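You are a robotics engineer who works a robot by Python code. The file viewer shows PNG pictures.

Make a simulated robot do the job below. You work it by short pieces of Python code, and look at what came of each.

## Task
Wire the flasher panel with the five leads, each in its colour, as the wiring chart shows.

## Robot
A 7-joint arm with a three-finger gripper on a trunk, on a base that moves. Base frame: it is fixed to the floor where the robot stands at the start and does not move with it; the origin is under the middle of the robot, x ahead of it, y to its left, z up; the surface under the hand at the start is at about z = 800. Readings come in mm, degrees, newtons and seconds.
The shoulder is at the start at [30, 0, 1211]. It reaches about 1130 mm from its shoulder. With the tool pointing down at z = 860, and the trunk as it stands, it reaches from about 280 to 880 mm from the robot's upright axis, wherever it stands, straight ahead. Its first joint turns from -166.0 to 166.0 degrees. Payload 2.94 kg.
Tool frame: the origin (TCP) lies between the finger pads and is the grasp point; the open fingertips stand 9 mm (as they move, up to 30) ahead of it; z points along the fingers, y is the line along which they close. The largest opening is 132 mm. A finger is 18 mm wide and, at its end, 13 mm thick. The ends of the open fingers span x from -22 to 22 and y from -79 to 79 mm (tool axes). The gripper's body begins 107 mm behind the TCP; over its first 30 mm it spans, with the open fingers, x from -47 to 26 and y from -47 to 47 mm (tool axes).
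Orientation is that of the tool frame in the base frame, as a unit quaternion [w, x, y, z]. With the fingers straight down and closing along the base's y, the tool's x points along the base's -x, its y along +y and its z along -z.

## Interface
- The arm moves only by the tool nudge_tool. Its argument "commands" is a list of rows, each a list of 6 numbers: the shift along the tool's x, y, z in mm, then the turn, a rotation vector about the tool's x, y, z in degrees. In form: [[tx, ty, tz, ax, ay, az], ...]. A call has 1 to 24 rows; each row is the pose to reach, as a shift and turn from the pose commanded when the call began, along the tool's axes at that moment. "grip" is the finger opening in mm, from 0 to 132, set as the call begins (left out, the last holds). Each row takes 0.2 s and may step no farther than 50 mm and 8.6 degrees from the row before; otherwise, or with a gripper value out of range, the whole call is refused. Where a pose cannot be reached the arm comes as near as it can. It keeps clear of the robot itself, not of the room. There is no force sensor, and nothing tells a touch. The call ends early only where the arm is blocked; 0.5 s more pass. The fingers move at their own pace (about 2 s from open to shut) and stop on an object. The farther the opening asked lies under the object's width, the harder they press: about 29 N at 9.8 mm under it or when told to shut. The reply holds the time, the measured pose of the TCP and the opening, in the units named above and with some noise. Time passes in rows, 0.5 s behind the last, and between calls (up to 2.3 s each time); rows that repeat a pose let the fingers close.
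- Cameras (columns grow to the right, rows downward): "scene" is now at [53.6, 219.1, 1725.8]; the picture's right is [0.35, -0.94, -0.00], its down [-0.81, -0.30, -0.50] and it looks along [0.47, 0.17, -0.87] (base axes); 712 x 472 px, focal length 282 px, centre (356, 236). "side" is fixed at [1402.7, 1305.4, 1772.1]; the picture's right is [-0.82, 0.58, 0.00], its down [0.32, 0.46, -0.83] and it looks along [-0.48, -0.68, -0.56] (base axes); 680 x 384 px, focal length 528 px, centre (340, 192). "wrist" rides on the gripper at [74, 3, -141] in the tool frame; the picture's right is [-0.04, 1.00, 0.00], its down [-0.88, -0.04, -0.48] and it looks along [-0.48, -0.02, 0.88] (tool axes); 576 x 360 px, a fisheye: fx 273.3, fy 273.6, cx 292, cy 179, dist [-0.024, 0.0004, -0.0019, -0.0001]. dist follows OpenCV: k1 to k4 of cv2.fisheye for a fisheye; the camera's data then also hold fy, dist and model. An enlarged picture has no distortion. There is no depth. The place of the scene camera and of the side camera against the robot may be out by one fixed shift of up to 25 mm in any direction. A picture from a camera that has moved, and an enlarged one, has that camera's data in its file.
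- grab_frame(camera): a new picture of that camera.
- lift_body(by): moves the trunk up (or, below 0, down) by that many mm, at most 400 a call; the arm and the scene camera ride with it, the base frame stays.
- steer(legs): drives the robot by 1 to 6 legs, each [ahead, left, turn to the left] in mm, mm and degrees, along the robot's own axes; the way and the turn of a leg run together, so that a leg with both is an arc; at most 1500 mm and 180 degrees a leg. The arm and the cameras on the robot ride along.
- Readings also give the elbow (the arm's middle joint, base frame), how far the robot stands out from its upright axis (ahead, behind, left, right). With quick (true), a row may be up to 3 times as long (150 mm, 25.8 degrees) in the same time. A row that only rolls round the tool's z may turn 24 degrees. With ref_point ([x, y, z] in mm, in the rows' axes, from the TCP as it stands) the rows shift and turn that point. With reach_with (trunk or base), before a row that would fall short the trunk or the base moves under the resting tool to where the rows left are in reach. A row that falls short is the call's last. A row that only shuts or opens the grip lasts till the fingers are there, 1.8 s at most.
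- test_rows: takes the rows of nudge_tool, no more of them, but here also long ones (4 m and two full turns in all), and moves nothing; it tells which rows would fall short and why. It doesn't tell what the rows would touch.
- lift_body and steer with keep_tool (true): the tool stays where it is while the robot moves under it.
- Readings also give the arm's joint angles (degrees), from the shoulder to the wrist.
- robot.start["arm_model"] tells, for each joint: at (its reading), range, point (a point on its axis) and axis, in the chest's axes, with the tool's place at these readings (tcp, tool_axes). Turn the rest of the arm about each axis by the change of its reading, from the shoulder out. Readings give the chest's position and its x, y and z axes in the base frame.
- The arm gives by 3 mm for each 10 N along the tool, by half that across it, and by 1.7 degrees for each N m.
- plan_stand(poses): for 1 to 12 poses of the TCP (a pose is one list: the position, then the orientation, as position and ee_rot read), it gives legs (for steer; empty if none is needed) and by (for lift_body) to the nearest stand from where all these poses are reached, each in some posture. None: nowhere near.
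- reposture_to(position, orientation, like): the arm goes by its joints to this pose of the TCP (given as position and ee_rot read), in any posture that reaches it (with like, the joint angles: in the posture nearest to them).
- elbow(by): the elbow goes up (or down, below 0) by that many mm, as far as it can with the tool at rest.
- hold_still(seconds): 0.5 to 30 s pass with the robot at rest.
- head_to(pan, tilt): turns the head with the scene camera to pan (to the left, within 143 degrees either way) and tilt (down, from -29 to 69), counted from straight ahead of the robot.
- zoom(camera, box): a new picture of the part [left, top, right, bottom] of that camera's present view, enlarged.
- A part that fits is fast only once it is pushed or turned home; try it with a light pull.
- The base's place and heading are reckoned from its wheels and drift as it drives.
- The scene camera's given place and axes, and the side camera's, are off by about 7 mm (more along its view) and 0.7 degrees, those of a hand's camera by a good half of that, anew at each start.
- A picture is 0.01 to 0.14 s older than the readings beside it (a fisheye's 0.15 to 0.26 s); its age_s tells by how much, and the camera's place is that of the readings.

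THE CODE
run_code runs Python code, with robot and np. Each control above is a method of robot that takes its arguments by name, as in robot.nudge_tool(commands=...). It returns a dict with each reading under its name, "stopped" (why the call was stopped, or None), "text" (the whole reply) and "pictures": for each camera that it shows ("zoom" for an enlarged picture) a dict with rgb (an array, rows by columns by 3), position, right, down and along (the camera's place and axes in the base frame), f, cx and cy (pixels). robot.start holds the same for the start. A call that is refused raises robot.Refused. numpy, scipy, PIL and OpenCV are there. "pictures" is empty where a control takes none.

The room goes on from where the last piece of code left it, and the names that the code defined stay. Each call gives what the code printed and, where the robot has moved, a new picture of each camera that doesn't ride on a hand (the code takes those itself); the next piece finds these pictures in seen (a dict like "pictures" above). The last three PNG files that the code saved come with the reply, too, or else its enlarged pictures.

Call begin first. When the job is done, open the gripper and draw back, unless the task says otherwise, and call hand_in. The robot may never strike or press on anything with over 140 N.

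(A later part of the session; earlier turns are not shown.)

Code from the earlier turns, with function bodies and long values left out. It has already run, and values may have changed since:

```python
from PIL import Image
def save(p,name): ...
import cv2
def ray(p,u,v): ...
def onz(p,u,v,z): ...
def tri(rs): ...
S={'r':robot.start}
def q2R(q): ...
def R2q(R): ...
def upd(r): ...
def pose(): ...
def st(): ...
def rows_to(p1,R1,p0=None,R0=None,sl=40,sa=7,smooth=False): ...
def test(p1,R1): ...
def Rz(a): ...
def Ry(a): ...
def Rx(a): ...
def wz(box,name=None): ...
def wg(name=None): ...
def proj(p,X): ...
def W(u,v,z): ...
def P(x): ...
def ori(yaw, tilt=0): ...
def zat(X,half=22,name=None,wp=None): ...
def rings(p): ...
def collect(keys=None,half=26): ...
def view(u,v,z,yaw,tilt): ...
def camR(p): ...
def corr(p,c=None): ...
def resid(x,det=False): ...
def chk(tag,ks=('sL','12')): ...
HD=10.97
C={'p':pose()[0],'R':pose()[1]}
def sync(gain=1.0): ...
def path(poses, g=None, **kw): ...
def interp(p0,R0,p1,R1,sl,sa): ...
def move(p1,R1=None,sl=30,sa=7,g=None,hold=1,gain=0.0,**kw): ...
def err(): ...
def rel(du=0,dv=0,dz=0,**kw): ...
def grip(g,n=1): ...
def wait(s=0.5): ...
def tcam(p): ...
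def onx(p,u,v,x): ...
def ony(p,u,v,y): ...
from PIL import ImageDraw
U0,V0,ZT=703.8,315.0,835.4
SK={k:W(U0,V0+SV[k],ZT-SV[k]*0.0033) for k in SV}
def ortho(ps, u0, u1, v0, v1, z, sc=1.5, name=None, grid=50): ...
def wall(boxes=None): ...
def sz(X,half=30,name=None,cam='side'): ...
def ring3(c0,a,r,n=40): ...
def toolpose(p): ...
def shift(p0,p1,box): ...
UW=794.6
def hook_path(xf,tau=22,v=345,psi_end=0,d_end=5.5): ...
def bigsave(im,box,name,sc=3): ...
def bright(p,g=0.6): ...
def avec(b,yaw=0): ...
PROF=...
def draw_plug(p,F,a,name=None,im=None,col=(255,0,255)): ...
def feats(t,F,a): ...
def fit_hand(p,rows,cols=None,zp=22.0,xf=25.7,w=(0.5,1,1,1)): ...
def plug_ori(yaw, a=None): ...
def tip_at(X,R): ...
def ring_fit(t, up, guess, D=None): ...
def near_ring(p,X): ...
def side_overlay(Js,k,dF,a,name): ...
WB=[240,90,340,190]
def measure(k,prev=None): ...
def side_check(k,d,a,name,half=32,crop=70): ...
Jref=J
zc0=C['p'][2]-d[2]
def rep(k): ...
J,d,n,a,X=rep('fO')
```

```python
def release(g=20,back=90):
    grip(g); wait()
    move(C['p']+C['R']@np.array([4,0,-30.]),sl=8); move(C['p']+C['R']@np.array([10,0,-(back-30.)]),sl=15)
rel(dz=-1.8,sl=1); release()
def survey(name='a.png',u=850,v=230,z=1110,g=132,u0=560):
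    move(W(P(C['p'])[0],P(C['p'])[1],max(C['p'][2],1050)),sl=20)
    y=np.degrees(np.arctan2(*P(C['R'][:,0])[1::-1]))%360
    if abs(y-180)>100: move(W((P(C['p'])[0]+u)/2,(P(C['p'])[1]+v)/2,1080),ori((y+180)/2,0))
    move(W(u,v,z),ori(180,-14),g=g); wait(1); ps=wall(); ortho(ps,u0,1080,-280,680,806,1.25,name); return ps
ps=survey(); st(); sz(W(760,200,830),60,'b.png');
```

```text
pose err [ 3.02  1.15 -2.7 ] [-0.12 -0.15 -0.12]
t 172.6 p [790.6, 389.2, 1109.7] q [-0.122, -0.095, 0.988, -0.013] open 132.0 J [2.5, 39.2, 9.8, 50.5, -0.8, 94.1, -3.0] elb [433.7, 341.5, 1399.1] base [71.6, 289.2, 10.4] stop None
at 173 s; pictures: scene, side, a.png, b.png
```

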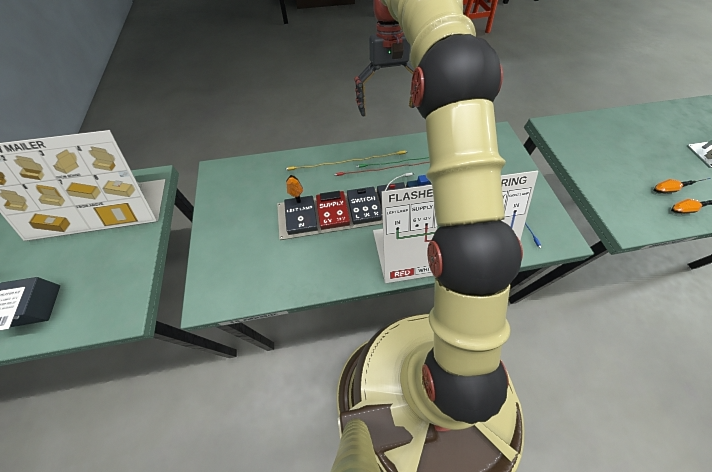

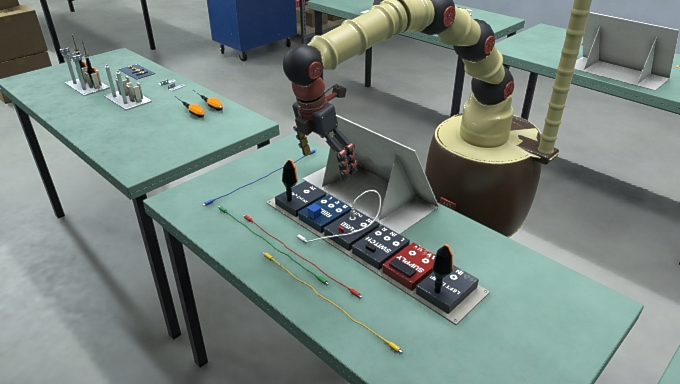

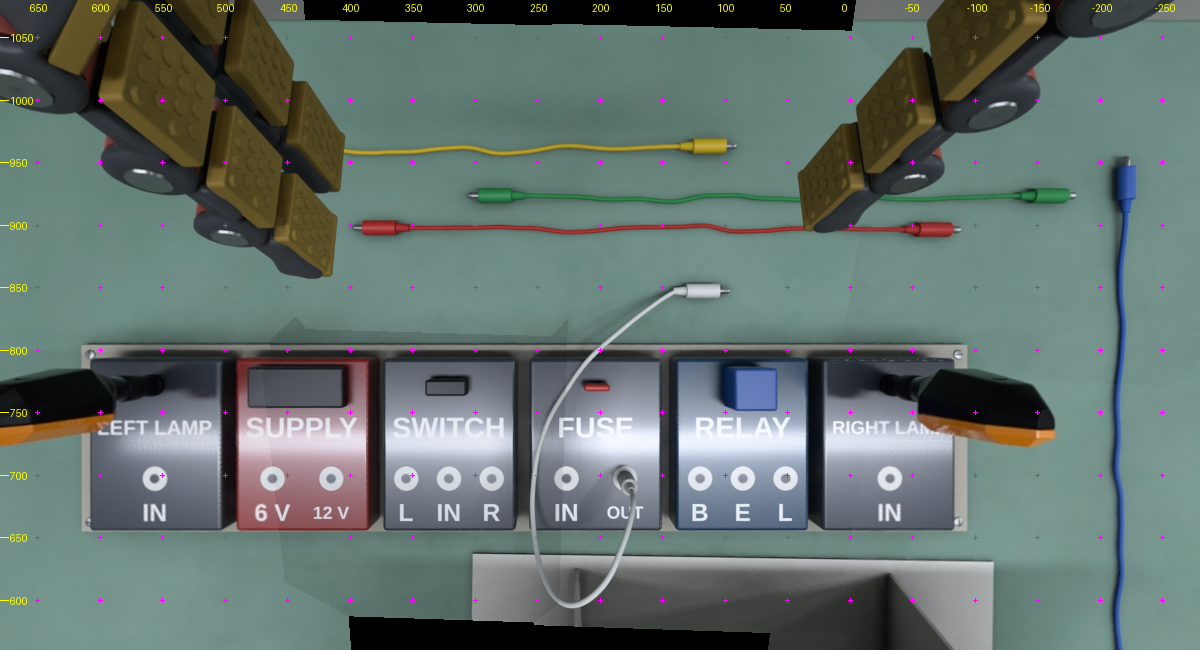

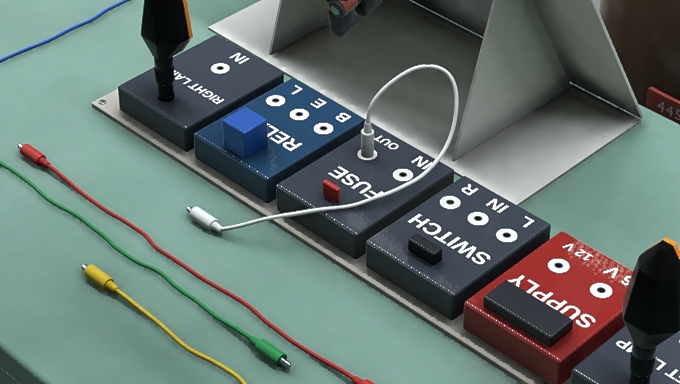

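```python
from scipy.ndimage import map_coordinates
def yaw_of(R): return np.degrees(np.arctan2(*P(R[:,0])[1::-1]))%360
def goto(p,R,sl=25,sa=7,**kw):
    # turn by way of yaw 180 so that the wrist roll stays in range
    y0,y1=yaw_of(C['R']),yaw_of(R)
    if abs(y1-y0)>150: move((C['p']+p)/2,ori((y0+y1)/2,0),sl=sl,sa=sa,hold=0)
    return move(p,R,sl=sl,sa=sa,**kw)
def hull_body(c,F,a): return cv2.convexHull(np.concatenate([proj(c,ring3(F+a*s,a,r)) for s,r in PROF['body']]).astype(np.float32))[:,0]
def find_plug(c,F0,yaw0,z=806.1,name=None):
    im=cv2.GaussianBlur(np.asarray(c['rgb']).astype(np.float32),(0,0),1.0); ch=im/(im.sum(2,keepdims=True)+8)
    a0=W(np.cos(np.radians(yaw0)),np.sin(np.radians(yaw0)),0); F0=np.r_[F0[:2],z]; uv=proj(c,F0-13*a0).astype(int)
    fg=np.median(ch[uv[1]-25:uv[1]+25,uv[0]-14:uv[0]+14].reshape(-1,3),0); bg=np.median(ch[10:200].reshape(-1,3),0)
    w=fg-bg; s=((ch-bg)@w)/(w@w); res=np.linalg.norm(ch-bg-s[...,None]*w,axis=2)/np.linalg.norm(w)
    m=((s>0.5)&(res<0.8)).astype(np.uint8); m=cv2.morphologyEx(m,cv2.MORPH_CLOSE,np.ones((3,3),np.uint8))
    sc=c['f']/np.dot(F0-c['position'],c['along']); k=int(8.2*sc)|1
    mo=cv2.morphologyEx(m,cv2.MORPH_OPEN,cv2.getStructuringElement(cv2.MORPH_ELLIPSE,(k,k)))
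    n,lab=cv2.connectedComponents(mo); l=lab[uv[1],uv[0]]; ys,xs=np.nonzero(lab==l); 
    ctr=np.array([xs.mean(),ys.mean()]); ev=np.linalg.eigh(np.cov(xs,ys))[1][:,1]
    M=onz(c,*ctr,z); a=onz(c,*(ctr+ev*20),z)-M; a/=np.linalg.norm(a); a*=np.sign(a@a0)
    sm=cv2.GaussianBlur(m.astype(np.float32),(0,0),2.0)
    def mk(x): a=np.array([np.cos(x[2]),np.sin(x[2]),0]); return np.array([x[0],x[1],z])+13*a,a
    def cost(x):
        F,a=mk(x); h=hull_body(c,F,a); h=np.r_[h,h[:1]]; dl=np.r_[0,np.cumsum(np.linalg.norm(np.diff(h,axis=0),axis=1))]; t=np.linspace(0,dl[-1],300,endpoint=False)
        q=np.c_[np.interp(t,dl,h[:,0]),np.interp(t,dl,h[:,1])]; tg=np.roll(q,-1,0)-np.roll(q,1,0); nn=np.c_[tg[:,1],-tg[:,0]]; nn/=np.linalg.norm(nn,axis=1)[:,None]; nn*=np.sign(((q-q.mean(0))*nn).sum(1))[:,None]
        return -np.mean(map_coordinates(sm,(q-3*nn).T[::-1],order=1)-map_coordinates(sm,(q+3*nn).T[::-1],order=1))
    from scipy.optimize import minimize
    x0=np.array([M[0],M[1],np.arctan2(a[1],a[0])])
    s=minimize(cost,x0,method='Nelder-Mead',options=dict(initial_simplex=x0+np.r_[np.zeros((1,3)),np.diag([0.7,0.7,0.03])],xatol=0.01,fatol=1e-4))
    F,a=mk(s.x)
    if name: draw_plug(c,F,a,name)
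    return F,a,-s.fun
XF=24.5
def hover(u,v,yaw,z=865,g=26,zs=1020):
    a=W(np.cos(np.radians(yaw)),np.sin(np.radians(yaw)),0); F0=W(u,v,806); p=F0-XF*a
    if C['p'][2]<zs-1 and np.linalg.norm((C['p']-p)[:2])>25: move(np.r_[C['p'][:2],zs])
    if np.linalg.norm((C['p']-p)[:2])>25: goto(np.r_[p[:2],zs],ori(yaw,0),g=g)
    move(np.r_[p[:2],z],ori(yaw,0),sl=20,g=g); wait()
    H=wz([240,80,340,180]); F,a,q=find_plug(corr(H),F0,yaw,name='a.png'); print('plug',P(F),np.degrees(np.arctan2(*P(a)[1::-1]))%360,'q',q); return H,F,a
H,F,a=hover(848,104,270); st(); print(err()); sz(F,40,'b.png');
```

```text
plug [845.11 104.3  806.1 ] 269.79601701373804 q 0.7026241421699524
t 178.4 p [807.9, 285.3, 864.0] q [0.001, 0.772, -0.635, 0.003] open 25.8 J [11.2, 36.3, 25.9, 66.2, -0.3, 51.1, -101.7] elb [450.8, 292.4, 1361.7] base [71.6, 289.2, 10.4] stop None
(array([-0.57, -2.15, -1.  ]), array([-0.34, -0.13,  0.15]))
at 178 s; pictures: scene, side, a.png, b.png
```

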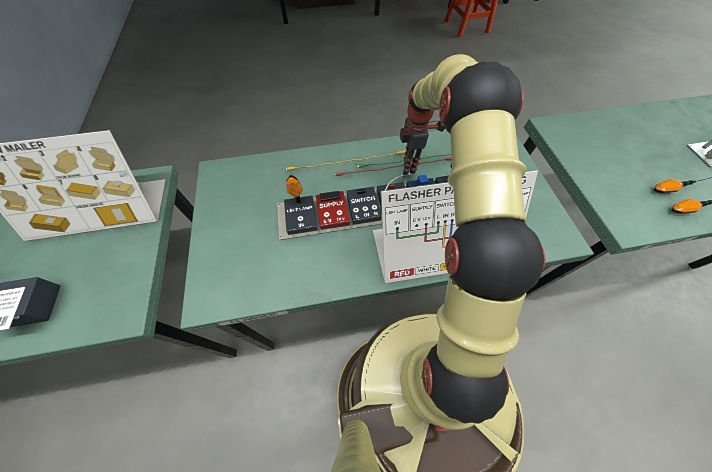

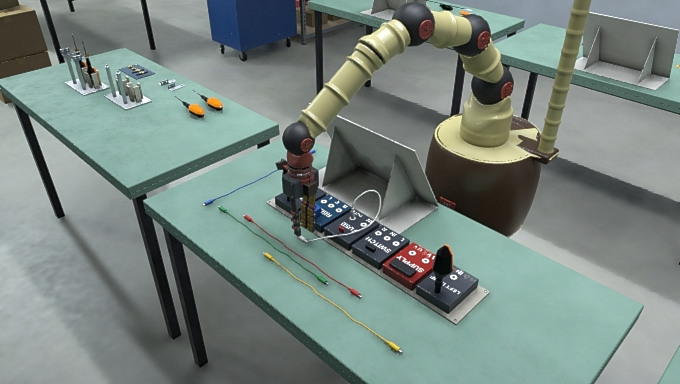

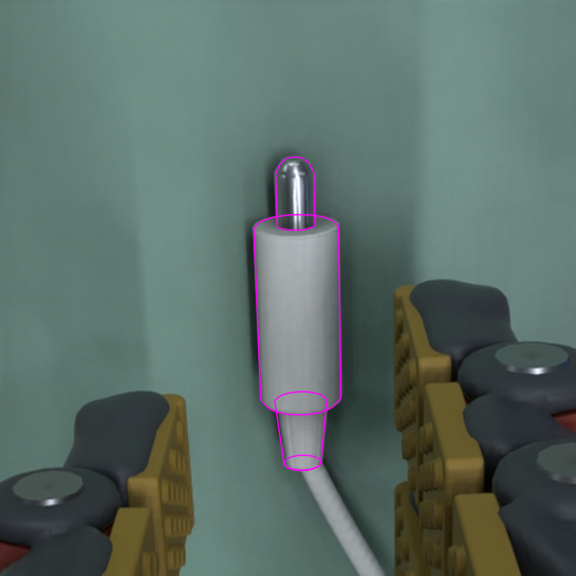

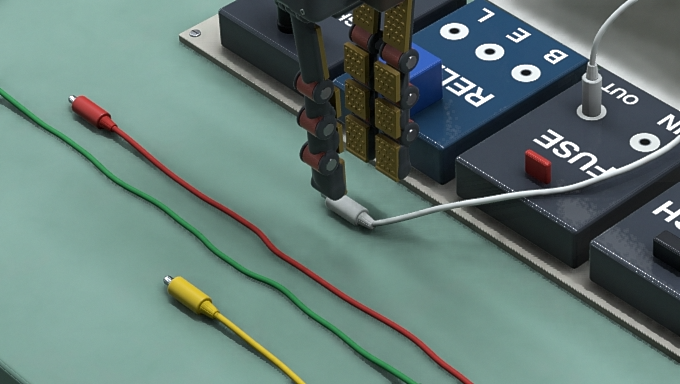

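```python
def zmeas(p): return 0.5*(toolpose(p)[0][2]+pose()[0][2])
def grasp(H,F,a,g=23,zt=829.2):
    pt,Rt=toolpose(H); dy=np.degrees(np.arctan2(a[1],a[0])-np.arctan2(Rt[1,0],Rt[0,0])); dy=(dy+180)%360-180
    d=F-XF*a-pt; d[2]=0
    move(C['p']+d,Rz(dy)@C['R'],sl=5,sa=4); rel(dz=835-zmeas(H),sl=8,g=g); wait()
    yaw=np.degrees(np.arctan2(*P(a)[1::-1]))
    for it in range(2):
        H=wz([240,80,340,180]); F,a,q=find_plug(corr(H),F,yaw); pt,Rt=toolpose(H); d=F-XF*a-pt; d[2]=0
        print(' off',Rt.T@d,'z',round(zmeas(H),1),'q',round(q,2))
        if it==0: move(C['p']+d+[0,0,831.0-zmeas(H)],sl=3); wait()
    move(C['p']+d*0.7+[0,0,zt-0.5-zmeas(H)],sl=3); wait(); print(' z',pose()[0][2],C['p'][2])
    grip(8); wait(0.6); print(' open',S['r']['opening'],pose()[0][2]); zg=pose()[0][2]
    rel(dz=45,sl=9); wait()
    G=wz(WB); t=tcam(G)
    Fg,ag,q=find_plug_hand(G); print(' in hand',Fg,'opening',S['r']['opening'],'q',q)
    return G,Fg
def find_plug_hand(G,z=22.0,name='a.png'):
    # plug lying along the tool's x: reuse the table finder in a mirrored frame (z up)
    t=tcam(G); M=np.diag([1.,-1,-1]); q=dict(t)
    for k in ('position','right','down','along'): q[k]=M@t[k]
    F,a,s=find_plug(q,M@np.array([XF,0,z]),-HD,z=-z,name=name); return M@F,M@a,s
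G,Fg=grasp(H,F,a); sz(pose()[0]-[0,0,25],40,'b.png');
```

```text
off [ 0.71 -0.42  0.  ] z 834.1 q 0.67
 off [ 0.51 -0.16  0.  ] z 830.6 q 0.66
pose err [-1.97 -1.98 -1.25] [ 0.    0.   -0.11]
 z 829.1 830.4507644171326
 open 11.7 827.9
 in hand [33.94 -1.66 22.  ] opening 8.1 q 0.2644732594490051
at 187 s; pictures: scene, side, a.png, b.png
```

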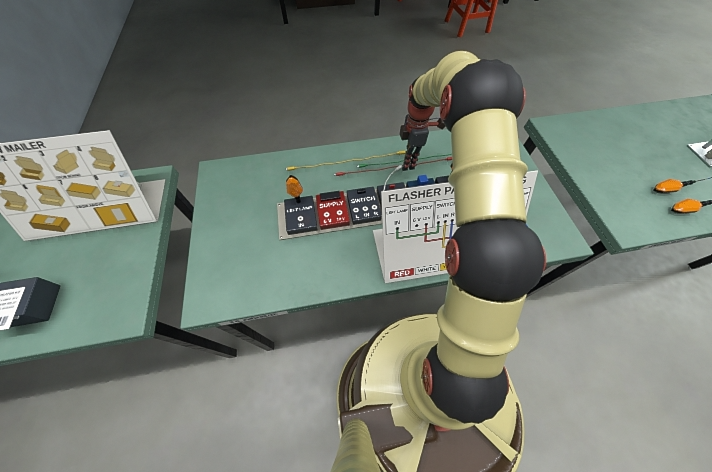

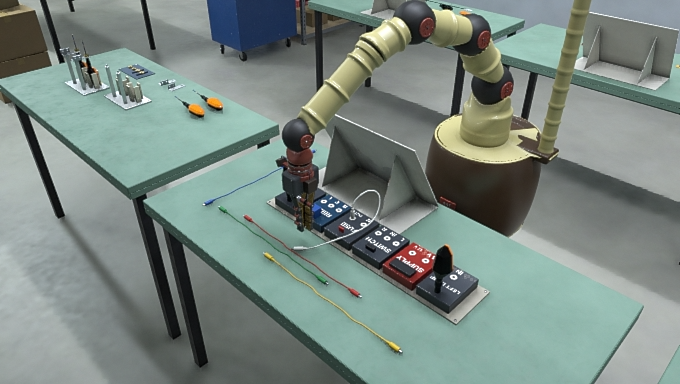

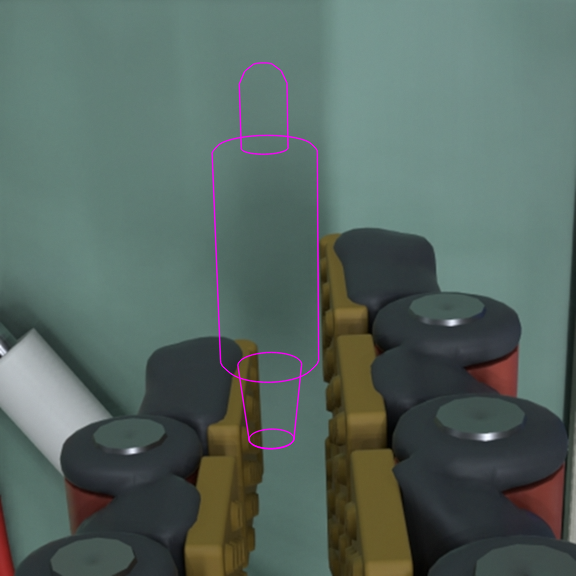

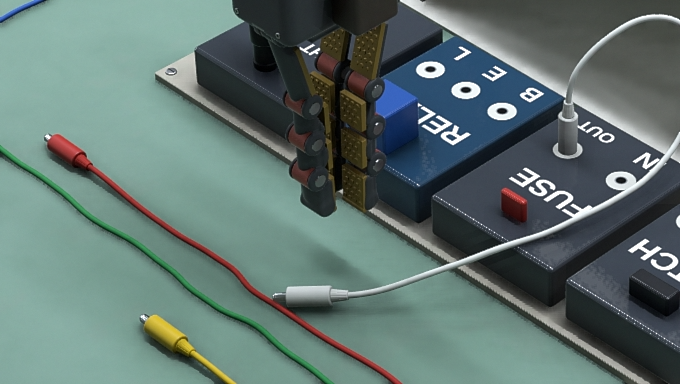

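```python
c=corr(G); f=onz(c,15,345,806); r_=onz(c,85,447,806); a0=(f-r_)/np.linalg.norm(f-r_); y0=np.degrees(np.arctan2(*P(a0)[1::-1]))%360; print(P(f),y0)
H,F,a=hover(P(f)[0],P(f)[1],y0,zs=880); sz(F,40,'b.png');
```

```text
[889.42 136.19 806.  ] 296.5164699487735
plug [890.8 136.8 806.1] 306.9344851113866 q 0.6515470147132874
at 191 s; pictures: scene, side, a.png, b.png
```

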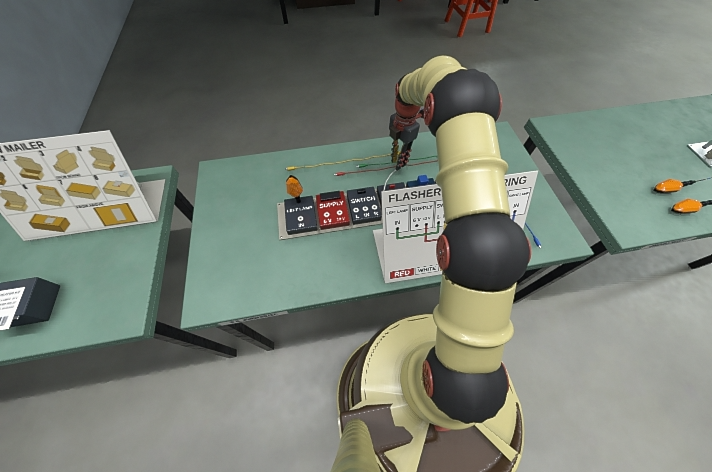

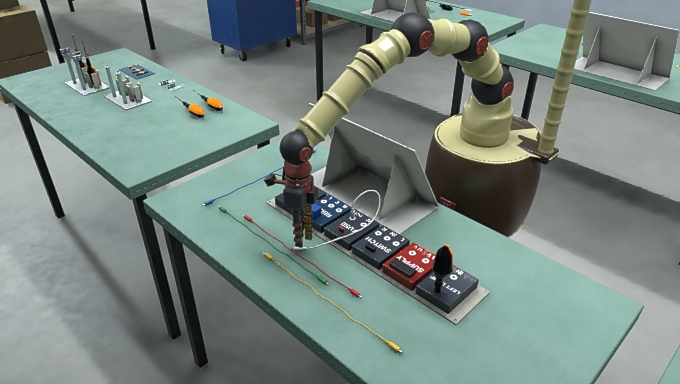

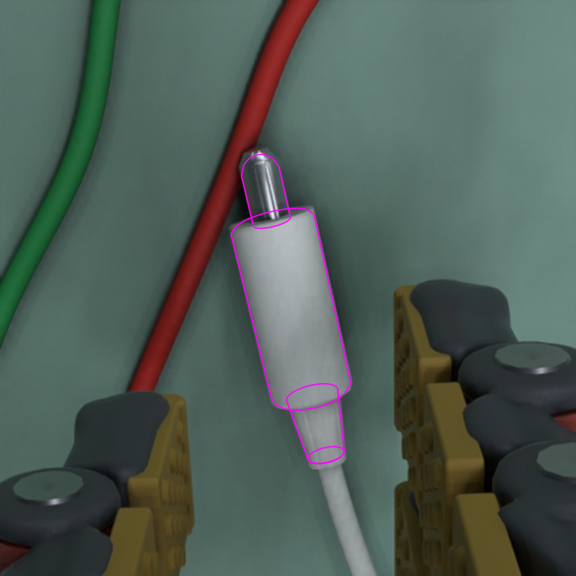

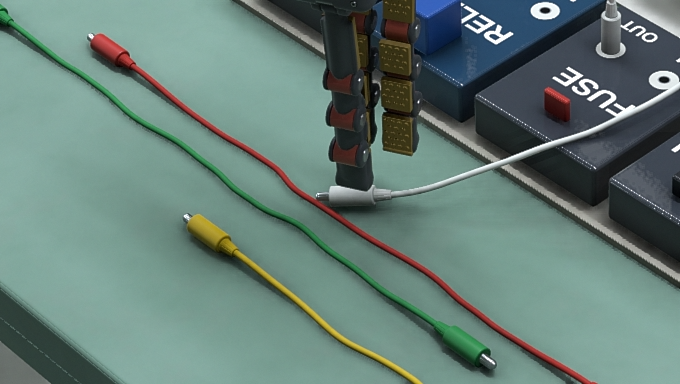

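```python
pt,Rt=toolpose(H); dy=np.degrees(np.arctan2(a[1],a[0])-np.arctan2(Rt[1,0],Rt[0,0])); dy=(dy+180)%360-180
d=F-20*a-pt; d[2]=0
move(C['p']+d,Rz(dy)@C['R'],sl=5,sa=4); rel(dz=833.3-zmeas(H),sl=8,g=20); grip(13); wait(); st()
rel(du=-14,dv=-8,sl=3); wait(); wz(WB,'b.png'); grip(26); rel(dz=31,sl=8); wait()
H=wz([240,80,340,180]); F,a,q=find_plug(corr(H),F+W(-14,-8,0),307,name='a.png'); print(P(F),np.degrees(np.arctan2(*P(a)[1::-1]))%360,q)
```

```text
t 194.4 p [833.5, 318.6, 834.3] q [0.001, 0.934, -0.357, 0.001] open 12.8 J [8.5, 42.7, 24.3, 60.8, -0.2, 51.8, -136.2] elb [477.4, 306.8, 1327.6] base [71.6, 289.2, 10.4] stop None
[880.15 126.99 806.1 ] 305.46537159905483 0.6971347332000732
at 199 s; pictures: scene, side, b.png, a.png
```

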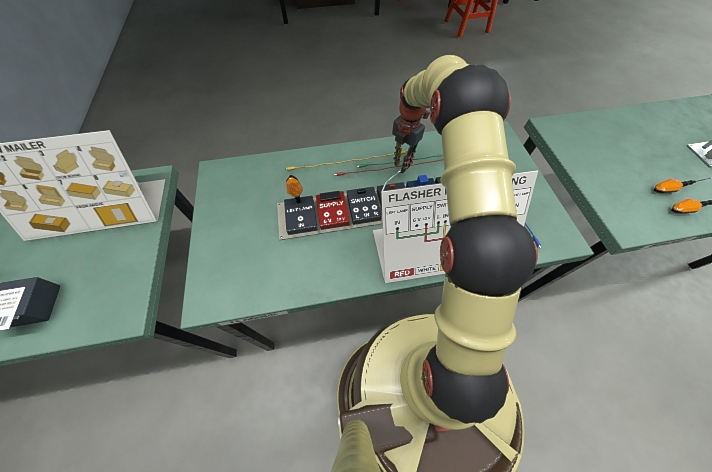

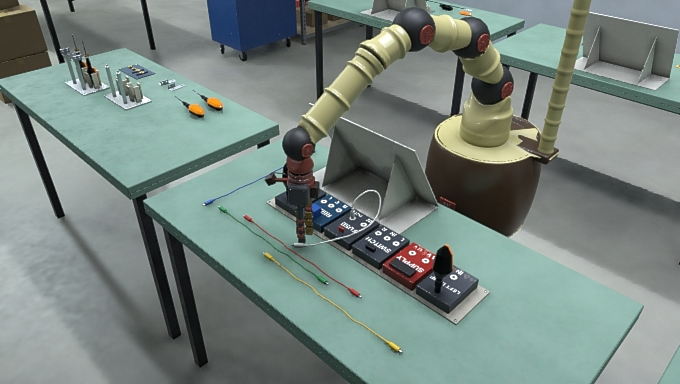

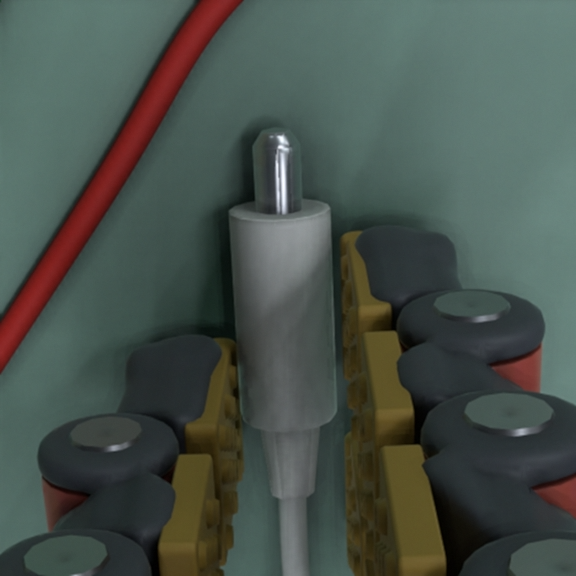

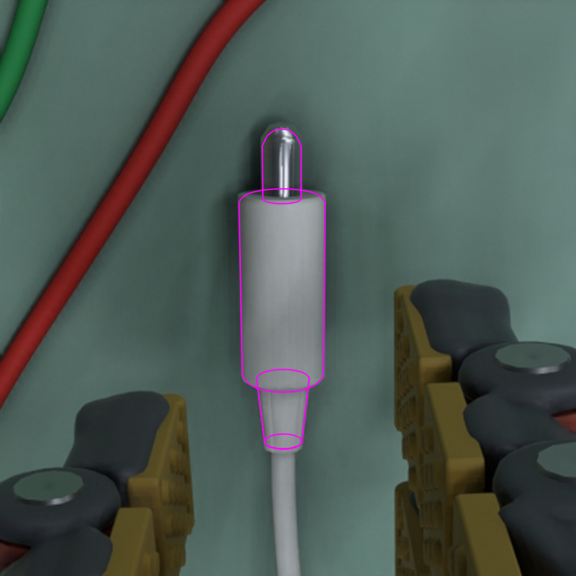

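```python
def grasp(H,F,a,g=21,gc=4,zt=826.6,lift=45):
    pt,Rt=toolpose(H); dy=np.degrees(np.arctan2(a[1],a[0])-np.arctan2(Rt[1,0],Rt[0,0])); dy=(dy+180)%360-180
    offs=[zmeas(H)-C['p'][2]]
    d=F-XF*a-pt; d[2]=0
    move(C['p']+d,Rz(dy)@C['R'],sl=5,sa=4); rel(dz=836-zmeas(H),sl=8,g=g); wait()
    yaw=np.degrees(np.arctan2(*P(a)[1::-1]))
    for it in range(2):
        H=wz([240,80,340,180]); F,a,q=find_plug(corr(H),F,yaw); pt,Rt=toolpose(H); d=F-XF*a-pt; d[2]=0; offs.append(zmeas(H)-C['p'][2])
        print(' off',Rt.T@d,'z',round(zmeas(H),1),'q',round(q,2))
        if q<0.4 or np.linalg.norm(d)>5: save(H,'a.png'); raise RuntimeError('plug not where expected')
        if it==0: move(C['p']+d+[0,0,831.0-zmeas(H)],sl=3); wait()
    move(np.r_[(C['p']+d*0.7)[:2],zt-np.mean(offs)],sl=2); wait(); print(' z',pose()[0][2],round(C['p'][2],1),np.round(offs,1))
    grip(gc); wait(0.6); print(' open',S['r']['opening'],pose()[0][2]); G0=wz(WB)
    rel(dz=8,sl=2); wait(); G1=wz(WB); print(' lifted 6',S['r']['opening'],np.round(shift(G0,G1,(245,190,330,330)),2))
    rel(dz=lift-8,sl=6); wait(); G=wz(WB); print(' lifted',S['r']['opening'],np.round(shift(G1,G,(245,190,330,330)),2))
    Fg,ag,q=find_plug_hand(G,name=None); print(' in hand',Fg,'q',round(q,2))
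    Image.fromarray(np.concatenate([np.asarray(G0['rgb'])[80:560,180:400],np.asarray(G1['rgb'])[80:560,180:400],draw_plug(tcam(G),Fg,ag)[80:560,180:400]],1).astype(np.uint8)).save('a.png')
    return G,Fg
G,Fg=grasp(H,F,a); sz(pose()[0]-[0,0,25],40,'b.png');
```

```text
off [ 0.33 -0.24 -0.  ] z 836.4 q 0.65
 off [-0.21 -0.84 -0.01] z 831.1 q 0.65
 z 828.8 827.9 [-1.7 -1.2 -1.1]
 open 11.4 828.4
 lifted 6 11.4 [-0.03 -0.29  0.99]
 lifted 11.4 [-0.12 -0.59  0.91]
 in hand [23.35 -0.09 22.  ] q 0.41
at 211 s; pictures: scene, side, a.png, b.png
```

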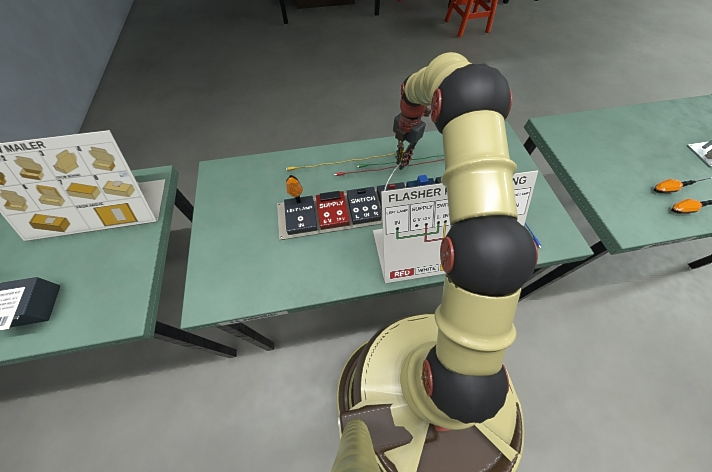

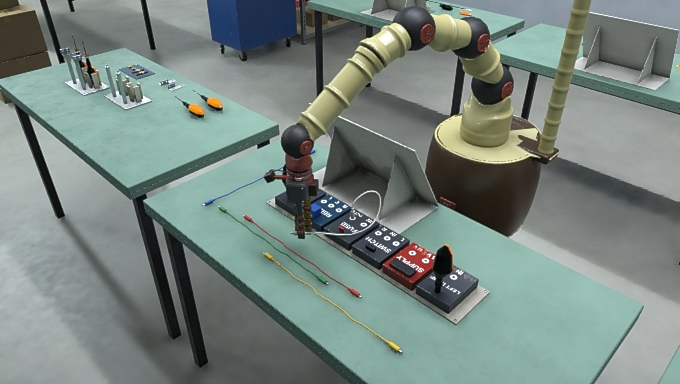

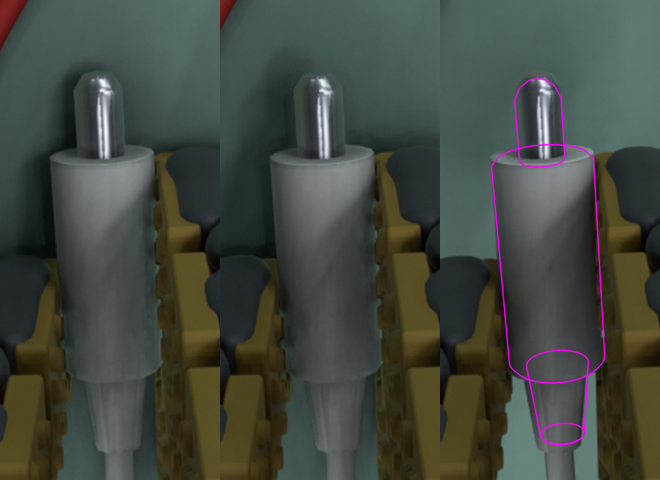

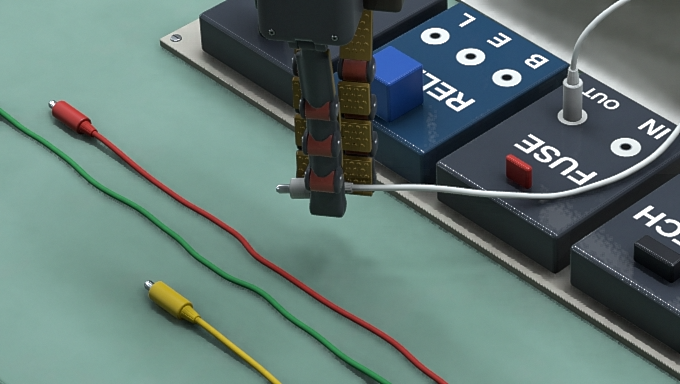

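```python
def hook(xf,v,zp=21.5,b0=0,tau=22,psi_end=3,d_end=5.0):
    piv=np.array([7.5,0,zp]); L=xf-piv[0]+6.6; R=ori(180,tau); p0=90-tau-b0
    def pp(n,h): return (W(UW+n,v,ZT+h)-R@piv-off,R)
    off=np.zeros(3)
    n0=2.5+L*np.sin(np.radians(p0)); h0=L*np.cos(np.radians(p0))-14
    move(pp(n0+8,h0+30)[0],R,sl=12,sa=5); wait(); o1=0.5*(toolpose(wg())[0]+pose()[0])-C['p']
    move(pp(n0+8,h0-5)[0],R,sl=7); wait(); K=wz(WB); o2=0.5*(toolpose(K)[0]+pose()[0])-C['p']; off=(o1+2*o2)/3; print(' off',P(o1),P(o2))
    ps=[pp(n0+5,h0-6),pp(n0+2,h0-6),pp(n0+1,h0-3),pp(n0,h0)]
    for psi in np.linspace(p0,psi_end,18)[1:]:
        d=np.interp(psi,[28,p0],[d_end,14]); ps.append(pp(2.5+L*np.sin(np.radians(psi)),L*np.cos(np.radians(psi))-d))
    path(ps); wait(); K4=wz(WB); print(' opening',S['r']['opening'],err()[0])
    rel(du=3,dz=1,sl=3); rel(du=10,dz=30,sl=8)
    grip(0); wait(0.6); K=wz(WB); print(' opening',S['r']['opening'])
    return K
def ruler(K,name,F=None,a=None):
    box=(225,190,355,470); sc=3
    im=Image.fromarray(bright(K)[box[1]:box[3],box[0]:box[2]]).resize(((box[2]-box[0])*sc,(box[3]-box[1])*sc),Image.BICUBIC); D=ImageDraw.Draw(im)
    for y in range(200,470,10): yy=(y-box[1]+.5)*sc; D.line([0,yy,12,yy],fill='red'); D.text((14,yy-5),str(y),fill='red')
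    ims=[np.asarray(im)]
    if F is not None:
        q=tcam(K); q['f']*=sc; q['cx']=(q['cx']-box[0]+0.5)*sc-0.5; q['cy']=(q['cy']-box[1]+0.5)*sc-0.5
        ims.append(draw_plug(q,F,a,im=np.asarray(im).copy()))
    Image.fromarray(np.concatenate(ims,1)).save(name)
move(W(860,165,900),ori(240,0),sl=12,sa=6); move(W(850,172,900),ori(180,15),sl=12,sa=6)
K=hook(24.0,172,zp=20.5,b0=5); st(); ruler(K,'a.png'); sz(pose()[0]-[0,0,25],50,'b.png');
```

```text
off [-0.98 -0.42 -0.27] [-0.89 -0.36 -0.62]
 opening 11.4 [3.17 0.12 1.41]
 opening 11.4
t 227.7 p [764.6, 323.4, 906.4] q [0.19, -0.093, 0.977, 0.016] open 11.4 J [9.7, 14.1, 36.7, 87.8, 11.3, 19.8, -20.2] elb [355.9, 299.7, 1442.4] base [71.6, 289.2, 10.4] stop None
at 228 s; pictures: scene, side, a.png, b.png
```

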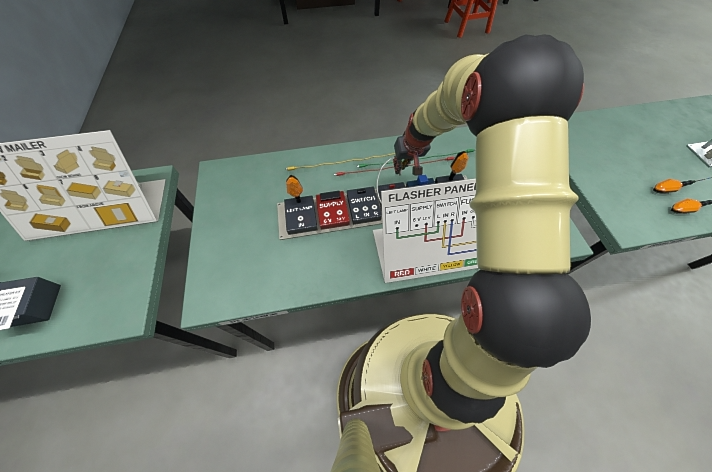

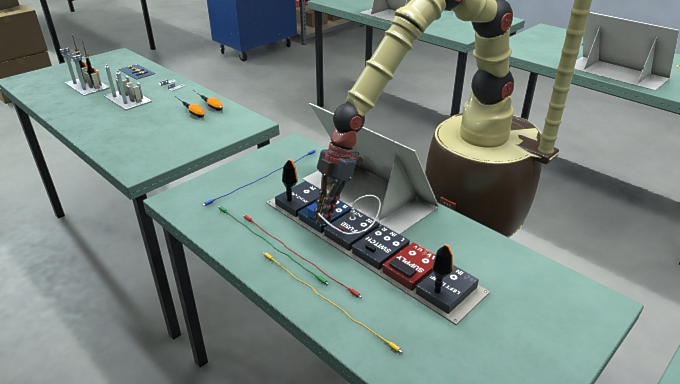

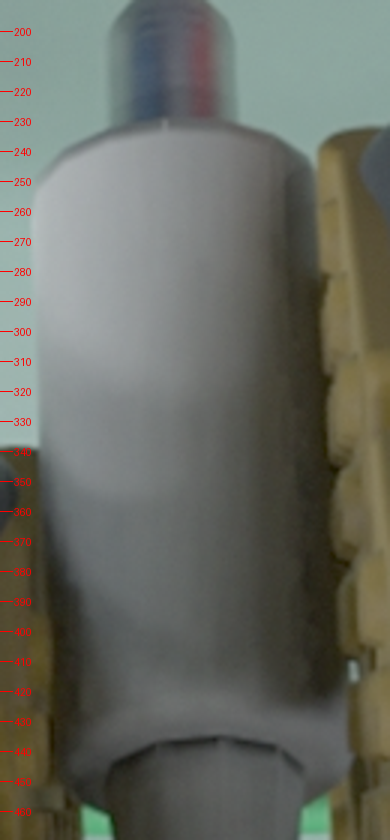

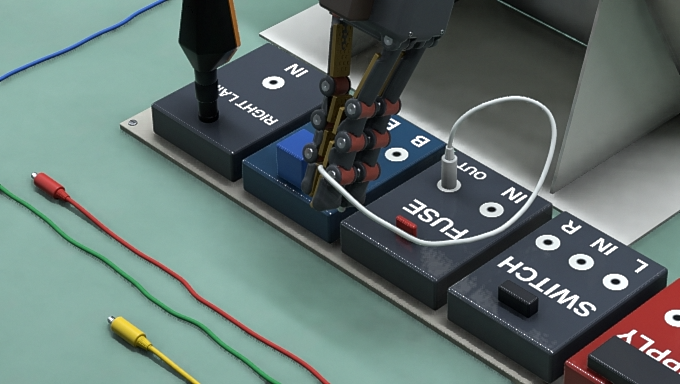

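```python
def ruler(K,name,F=None,a=None,box=(220,150,360,540),sc=2):
    im=Image.fromarray(bright(K)[box[1]:box[3],box[0]:box[2]]).resize(((box[2]-box[0])*sc,(box[3]-box[1])*sc),Image.BICUBIC); D=ImageDraw.Draw(im)
    for y in range(box[1]+10,box[3],10): yy=(y-box[1]+.5)*sc; D.line([0,yy,12,yy],fill='red'); D.text((14,yy-5),str(y),fill='red')
    ims=[np.asarray(im)]
    if F is not None:
        q=tcam(K); q['f']*=sc; q['cx']=(q['cx']-box[0]+0.5)*sc-0.5; q['cy']=(q['cy']-box[1]+0.5)*sc-0.5
        ims.append(draw_plug(q,F,a,im=np.asarray(im).copy()))
    Image.fromarray(np.concatenate(ims,1)).save(name)
Fh,ah=fit_hand(K,np.array([185,228.5,435,510]),cols=np.array([283,290.5]),zp=20.5,xf=24,w=(0.2,1,1,0.05))
ruler(K,'a.png',Fh,ah)
```

```text
fit [18.   33.5  48.25 -0.31 -1.22] res [-0.41  0.14 -0.09  0.43 -0.05 -0.15 -0.41  0.05 -0.04] pivot [ 6.35  0.07 20.45]
at 228 s; pictures: a.png
```

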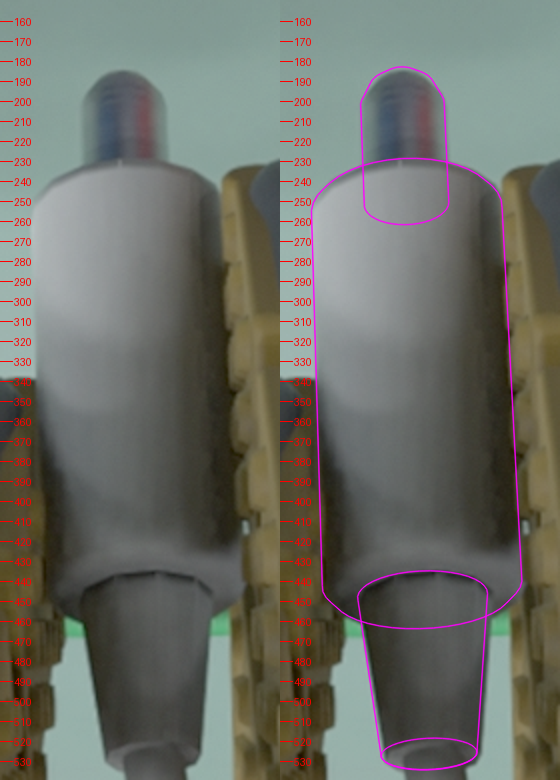

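```python
def rehook(Fh,ah,v,Lf=17.5,tau=22,psi_end=0,dd=5.3):
    piv=Fh-ah*Lf; piv[1]=0; L=Lf+6.6; R=ori(180,tau); p0=90-tau-np.degrees(np.arctan2(ah[2],ah[0])); off=np.zeros(3)
    def pp(n,h): return (W(UW+n,v,ZT+h)-R@piv-off,R)
    n0=2.5+L*np.sin(np.radians(p0)); h0=L*np.cos(np.radians(p0))-dd
    move(pp(n0+8,h0+15)[0],R,sl=8,sa=5); move(pp(n0+6,h0-1)[0],R,sl=6); wait(); off=0.5*(toolpose(wg())[0]+pose()[0])-C['p']; print(' off',P(off))
    ps=[pp(n0+3,h0-1),pp(n0+1,h0-0.5)]+[pp(2.5+L*np.sin(np.radians(s)),L*np.cos(np.radians(s))-dd) for s in np.linspace(p0,psi_end,9)]
    path(ps); wait(); K4=wz(WB,'c.png'); print(' opening',S['r']['opening'],err()[0])
    rel(du=3,dz=1,sl=3); rel(du=10,dz=30,sl=8)
    grip(0); wait(0.6); K=wz(WB); print(' opening',S['r']['opening']); return K
grip(7.5); wait(); st()
K=rehook(Fh,ah,172); ruler(K,'a.png')
```

```text
t 228.9 p [764.6, 323.8, 905.7] q [0.19, -0.093, 0.977, 0.016] open 11.4 J [9.6, 14.2, 36.7, 87.7, 11.1, 19.8, -20.0] elb [354.1, 296.8, 1439.1] base [71.6, 289.2, 10.4] stop None
 off [-0.54  0.76 -1.14]
 opening 11.4 [ 2.72 -1.   -1.07]
 opening 11.4
at 238 s; pictures: scene, side, c.png, a.png
```

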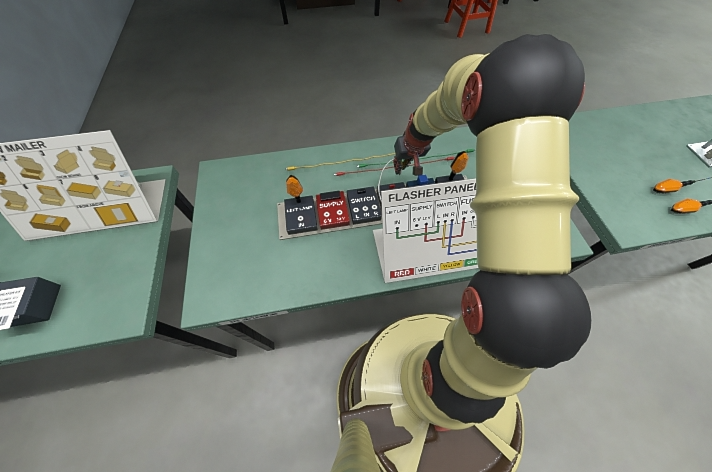

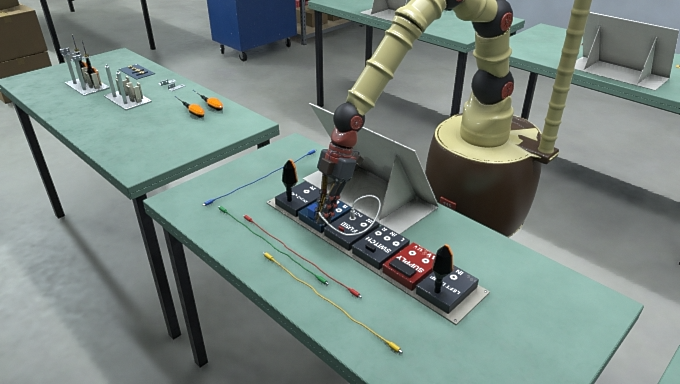

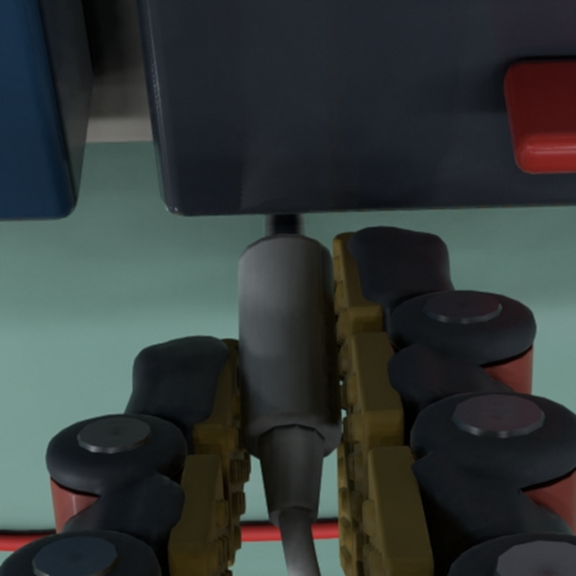

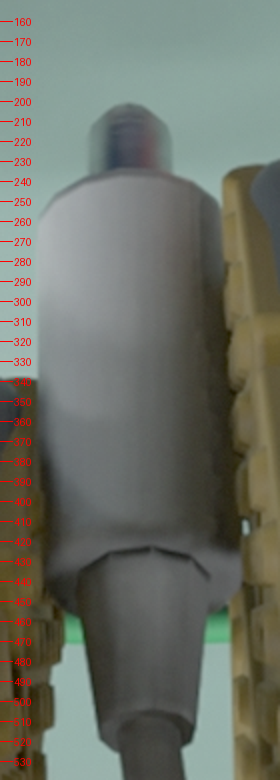

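```python
Fh,ah=fit_hand(K,np.array([201,233.5,423,503]),cols=np.array([285,291]),zp=20.5,xf=24)
ruler(K,'a.png',Fh,ah)
def clear(Fh,ah): return (Fh-np.array([22,0,27.6]))@ah
print(clear(Fh,ah))
```

```text
fit [16.1  35.02 57.3  -0.14 -1.08] res [-0.76  0.51  0.05 -0.19 -0.2  -0.07 -0.36  0.04 -0.04] pivot [ 6.65  0.19 20.3 ]
3.06064323698165
at 238 s; pictures: a.png
```

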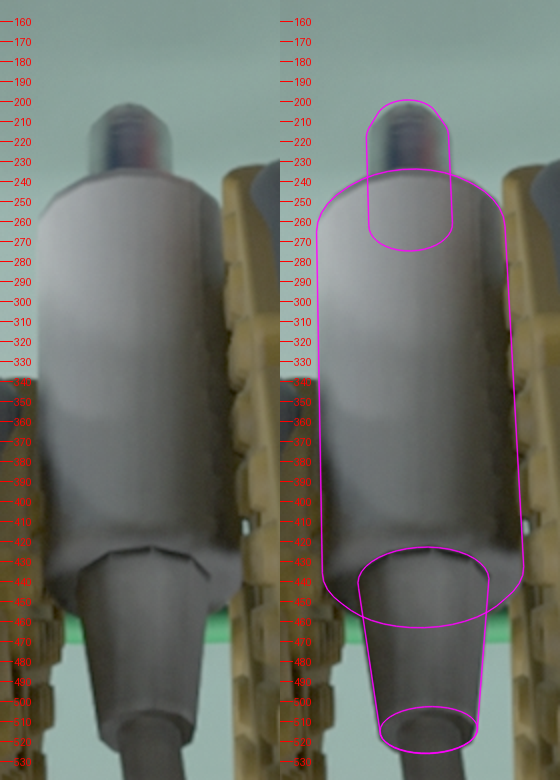

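```python
def approach(k,h=12):
    global Jref
    R=C['R']; move(tip_at(SK[k]+[0,0,25],R),R,sl=10); wait()
    J,d,n,a,X=measure(k); print(' d',P(d),n)
    if n<35 or np.linalg.norm(d[:2])>6: save(J,'a.png'); raise RuntimeError('socket not seen')
    move(C['p']-d+[0,0,h],sl=5); wait()
    J,d,n,a,X=measure(k); print(' d',P(d),n)
    if n<30 or np.linalg.norm(d[:2])>3: save(J,'a.png'); raise RuntimeError('socket not seen')
    move(C['p']-d+[0,0,5],sl=3); wait()
    J,d,n,a,X=measure(k); print(' d',P(d),n,'axis',P(a),S['r']['joint angles']); Jref=J
    draw_plug(tcam(J),Fh,ah,'a.png'); side_check(k,d,a,'b.png'); return d
move(tip_at(W(820,172,925),plug_ori(190)),plug_ori(190),sl=15,sa=6)
move(tip_at(W(800,172,935),plug_ori(255)),plug_ori(255),sl=15,sa=6)
move(tip_at(W(770,160,935),plug_ori(331)),plug_ori(331),sl=15,sa=6); st()
R=plug_ori(331); print(robot.test_rows(commands=rows_to(tip_at(SK['rB']+[0,0,-10],R),R))['text'])
move(tip_at(SK['rB']+[0,0,70],R),R,sl=12); st(); sz(SK['rB']+[0,0,80],70,'c.png'); wg('b.png');
```

```text
t 245.8 p [732.0, 302.8, 981.6] q [-0.033, 0.947, -0.155, -0.28] open 11.4 J [12.9, 38.9, 30.9, 41.9, 7.5, 100.0, -164.8] elb [463.5, 278.6, 1326.8] base [71.6, 289.3, 10.4] stop None
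every row is in reach
t 247.9 p [671.9, 257.6, 950.9] q [-0.034, 0.946, -0.155, -0.282] open 11.4 J [16.8, 29.1, 38.8, 52.6, 5.3, 91.7, -169.3] elb [433.5, 259.4, 1353.5] base [71.6, 289.3, 10.4] stop None
at 248 s; pictures: scene, side, c.png, b.png
```

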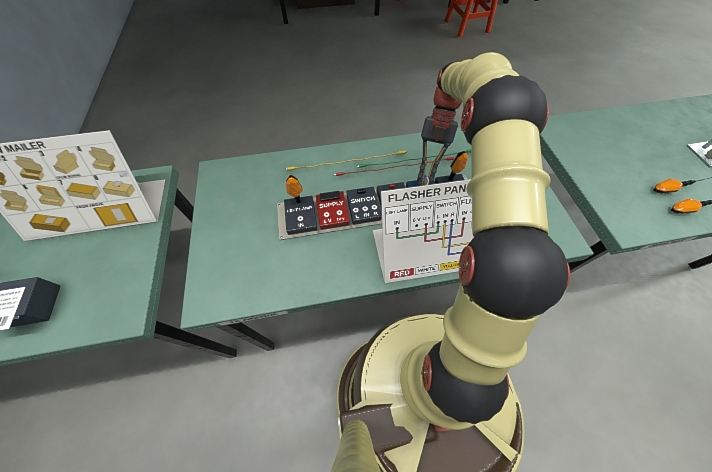

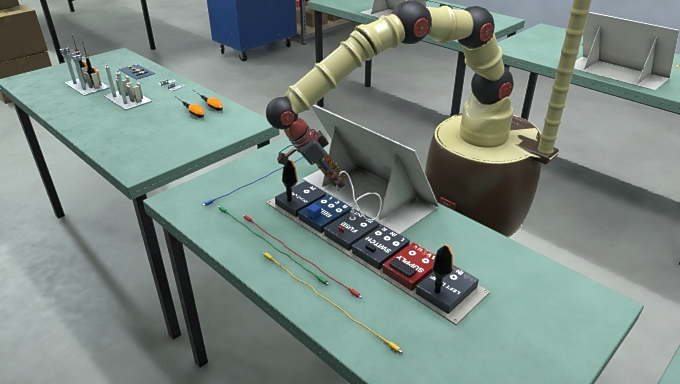

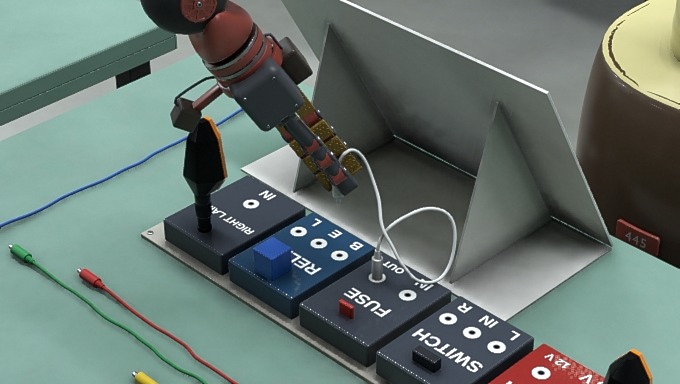

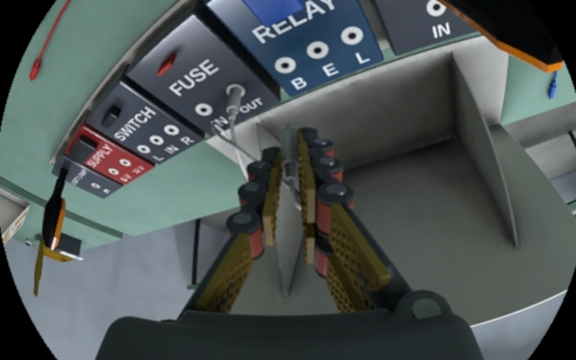

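```python
d=approach('rB'); sz(SK['rB']+[0,0,80],70,'c.png');
```

```text
d [ 0.23 -0.72 23.  ] 90
 d [-0.39 -0.11 12.83] 90
 d [0.49 0.23 5.22] 81 axis [ 0. -0. -1.] [16.8, 32.9, 40.5, 52.2, 5.4, 86.4, -169.8]
at 256 s; pictures: scene, side, a.png, b.png, c.png
```

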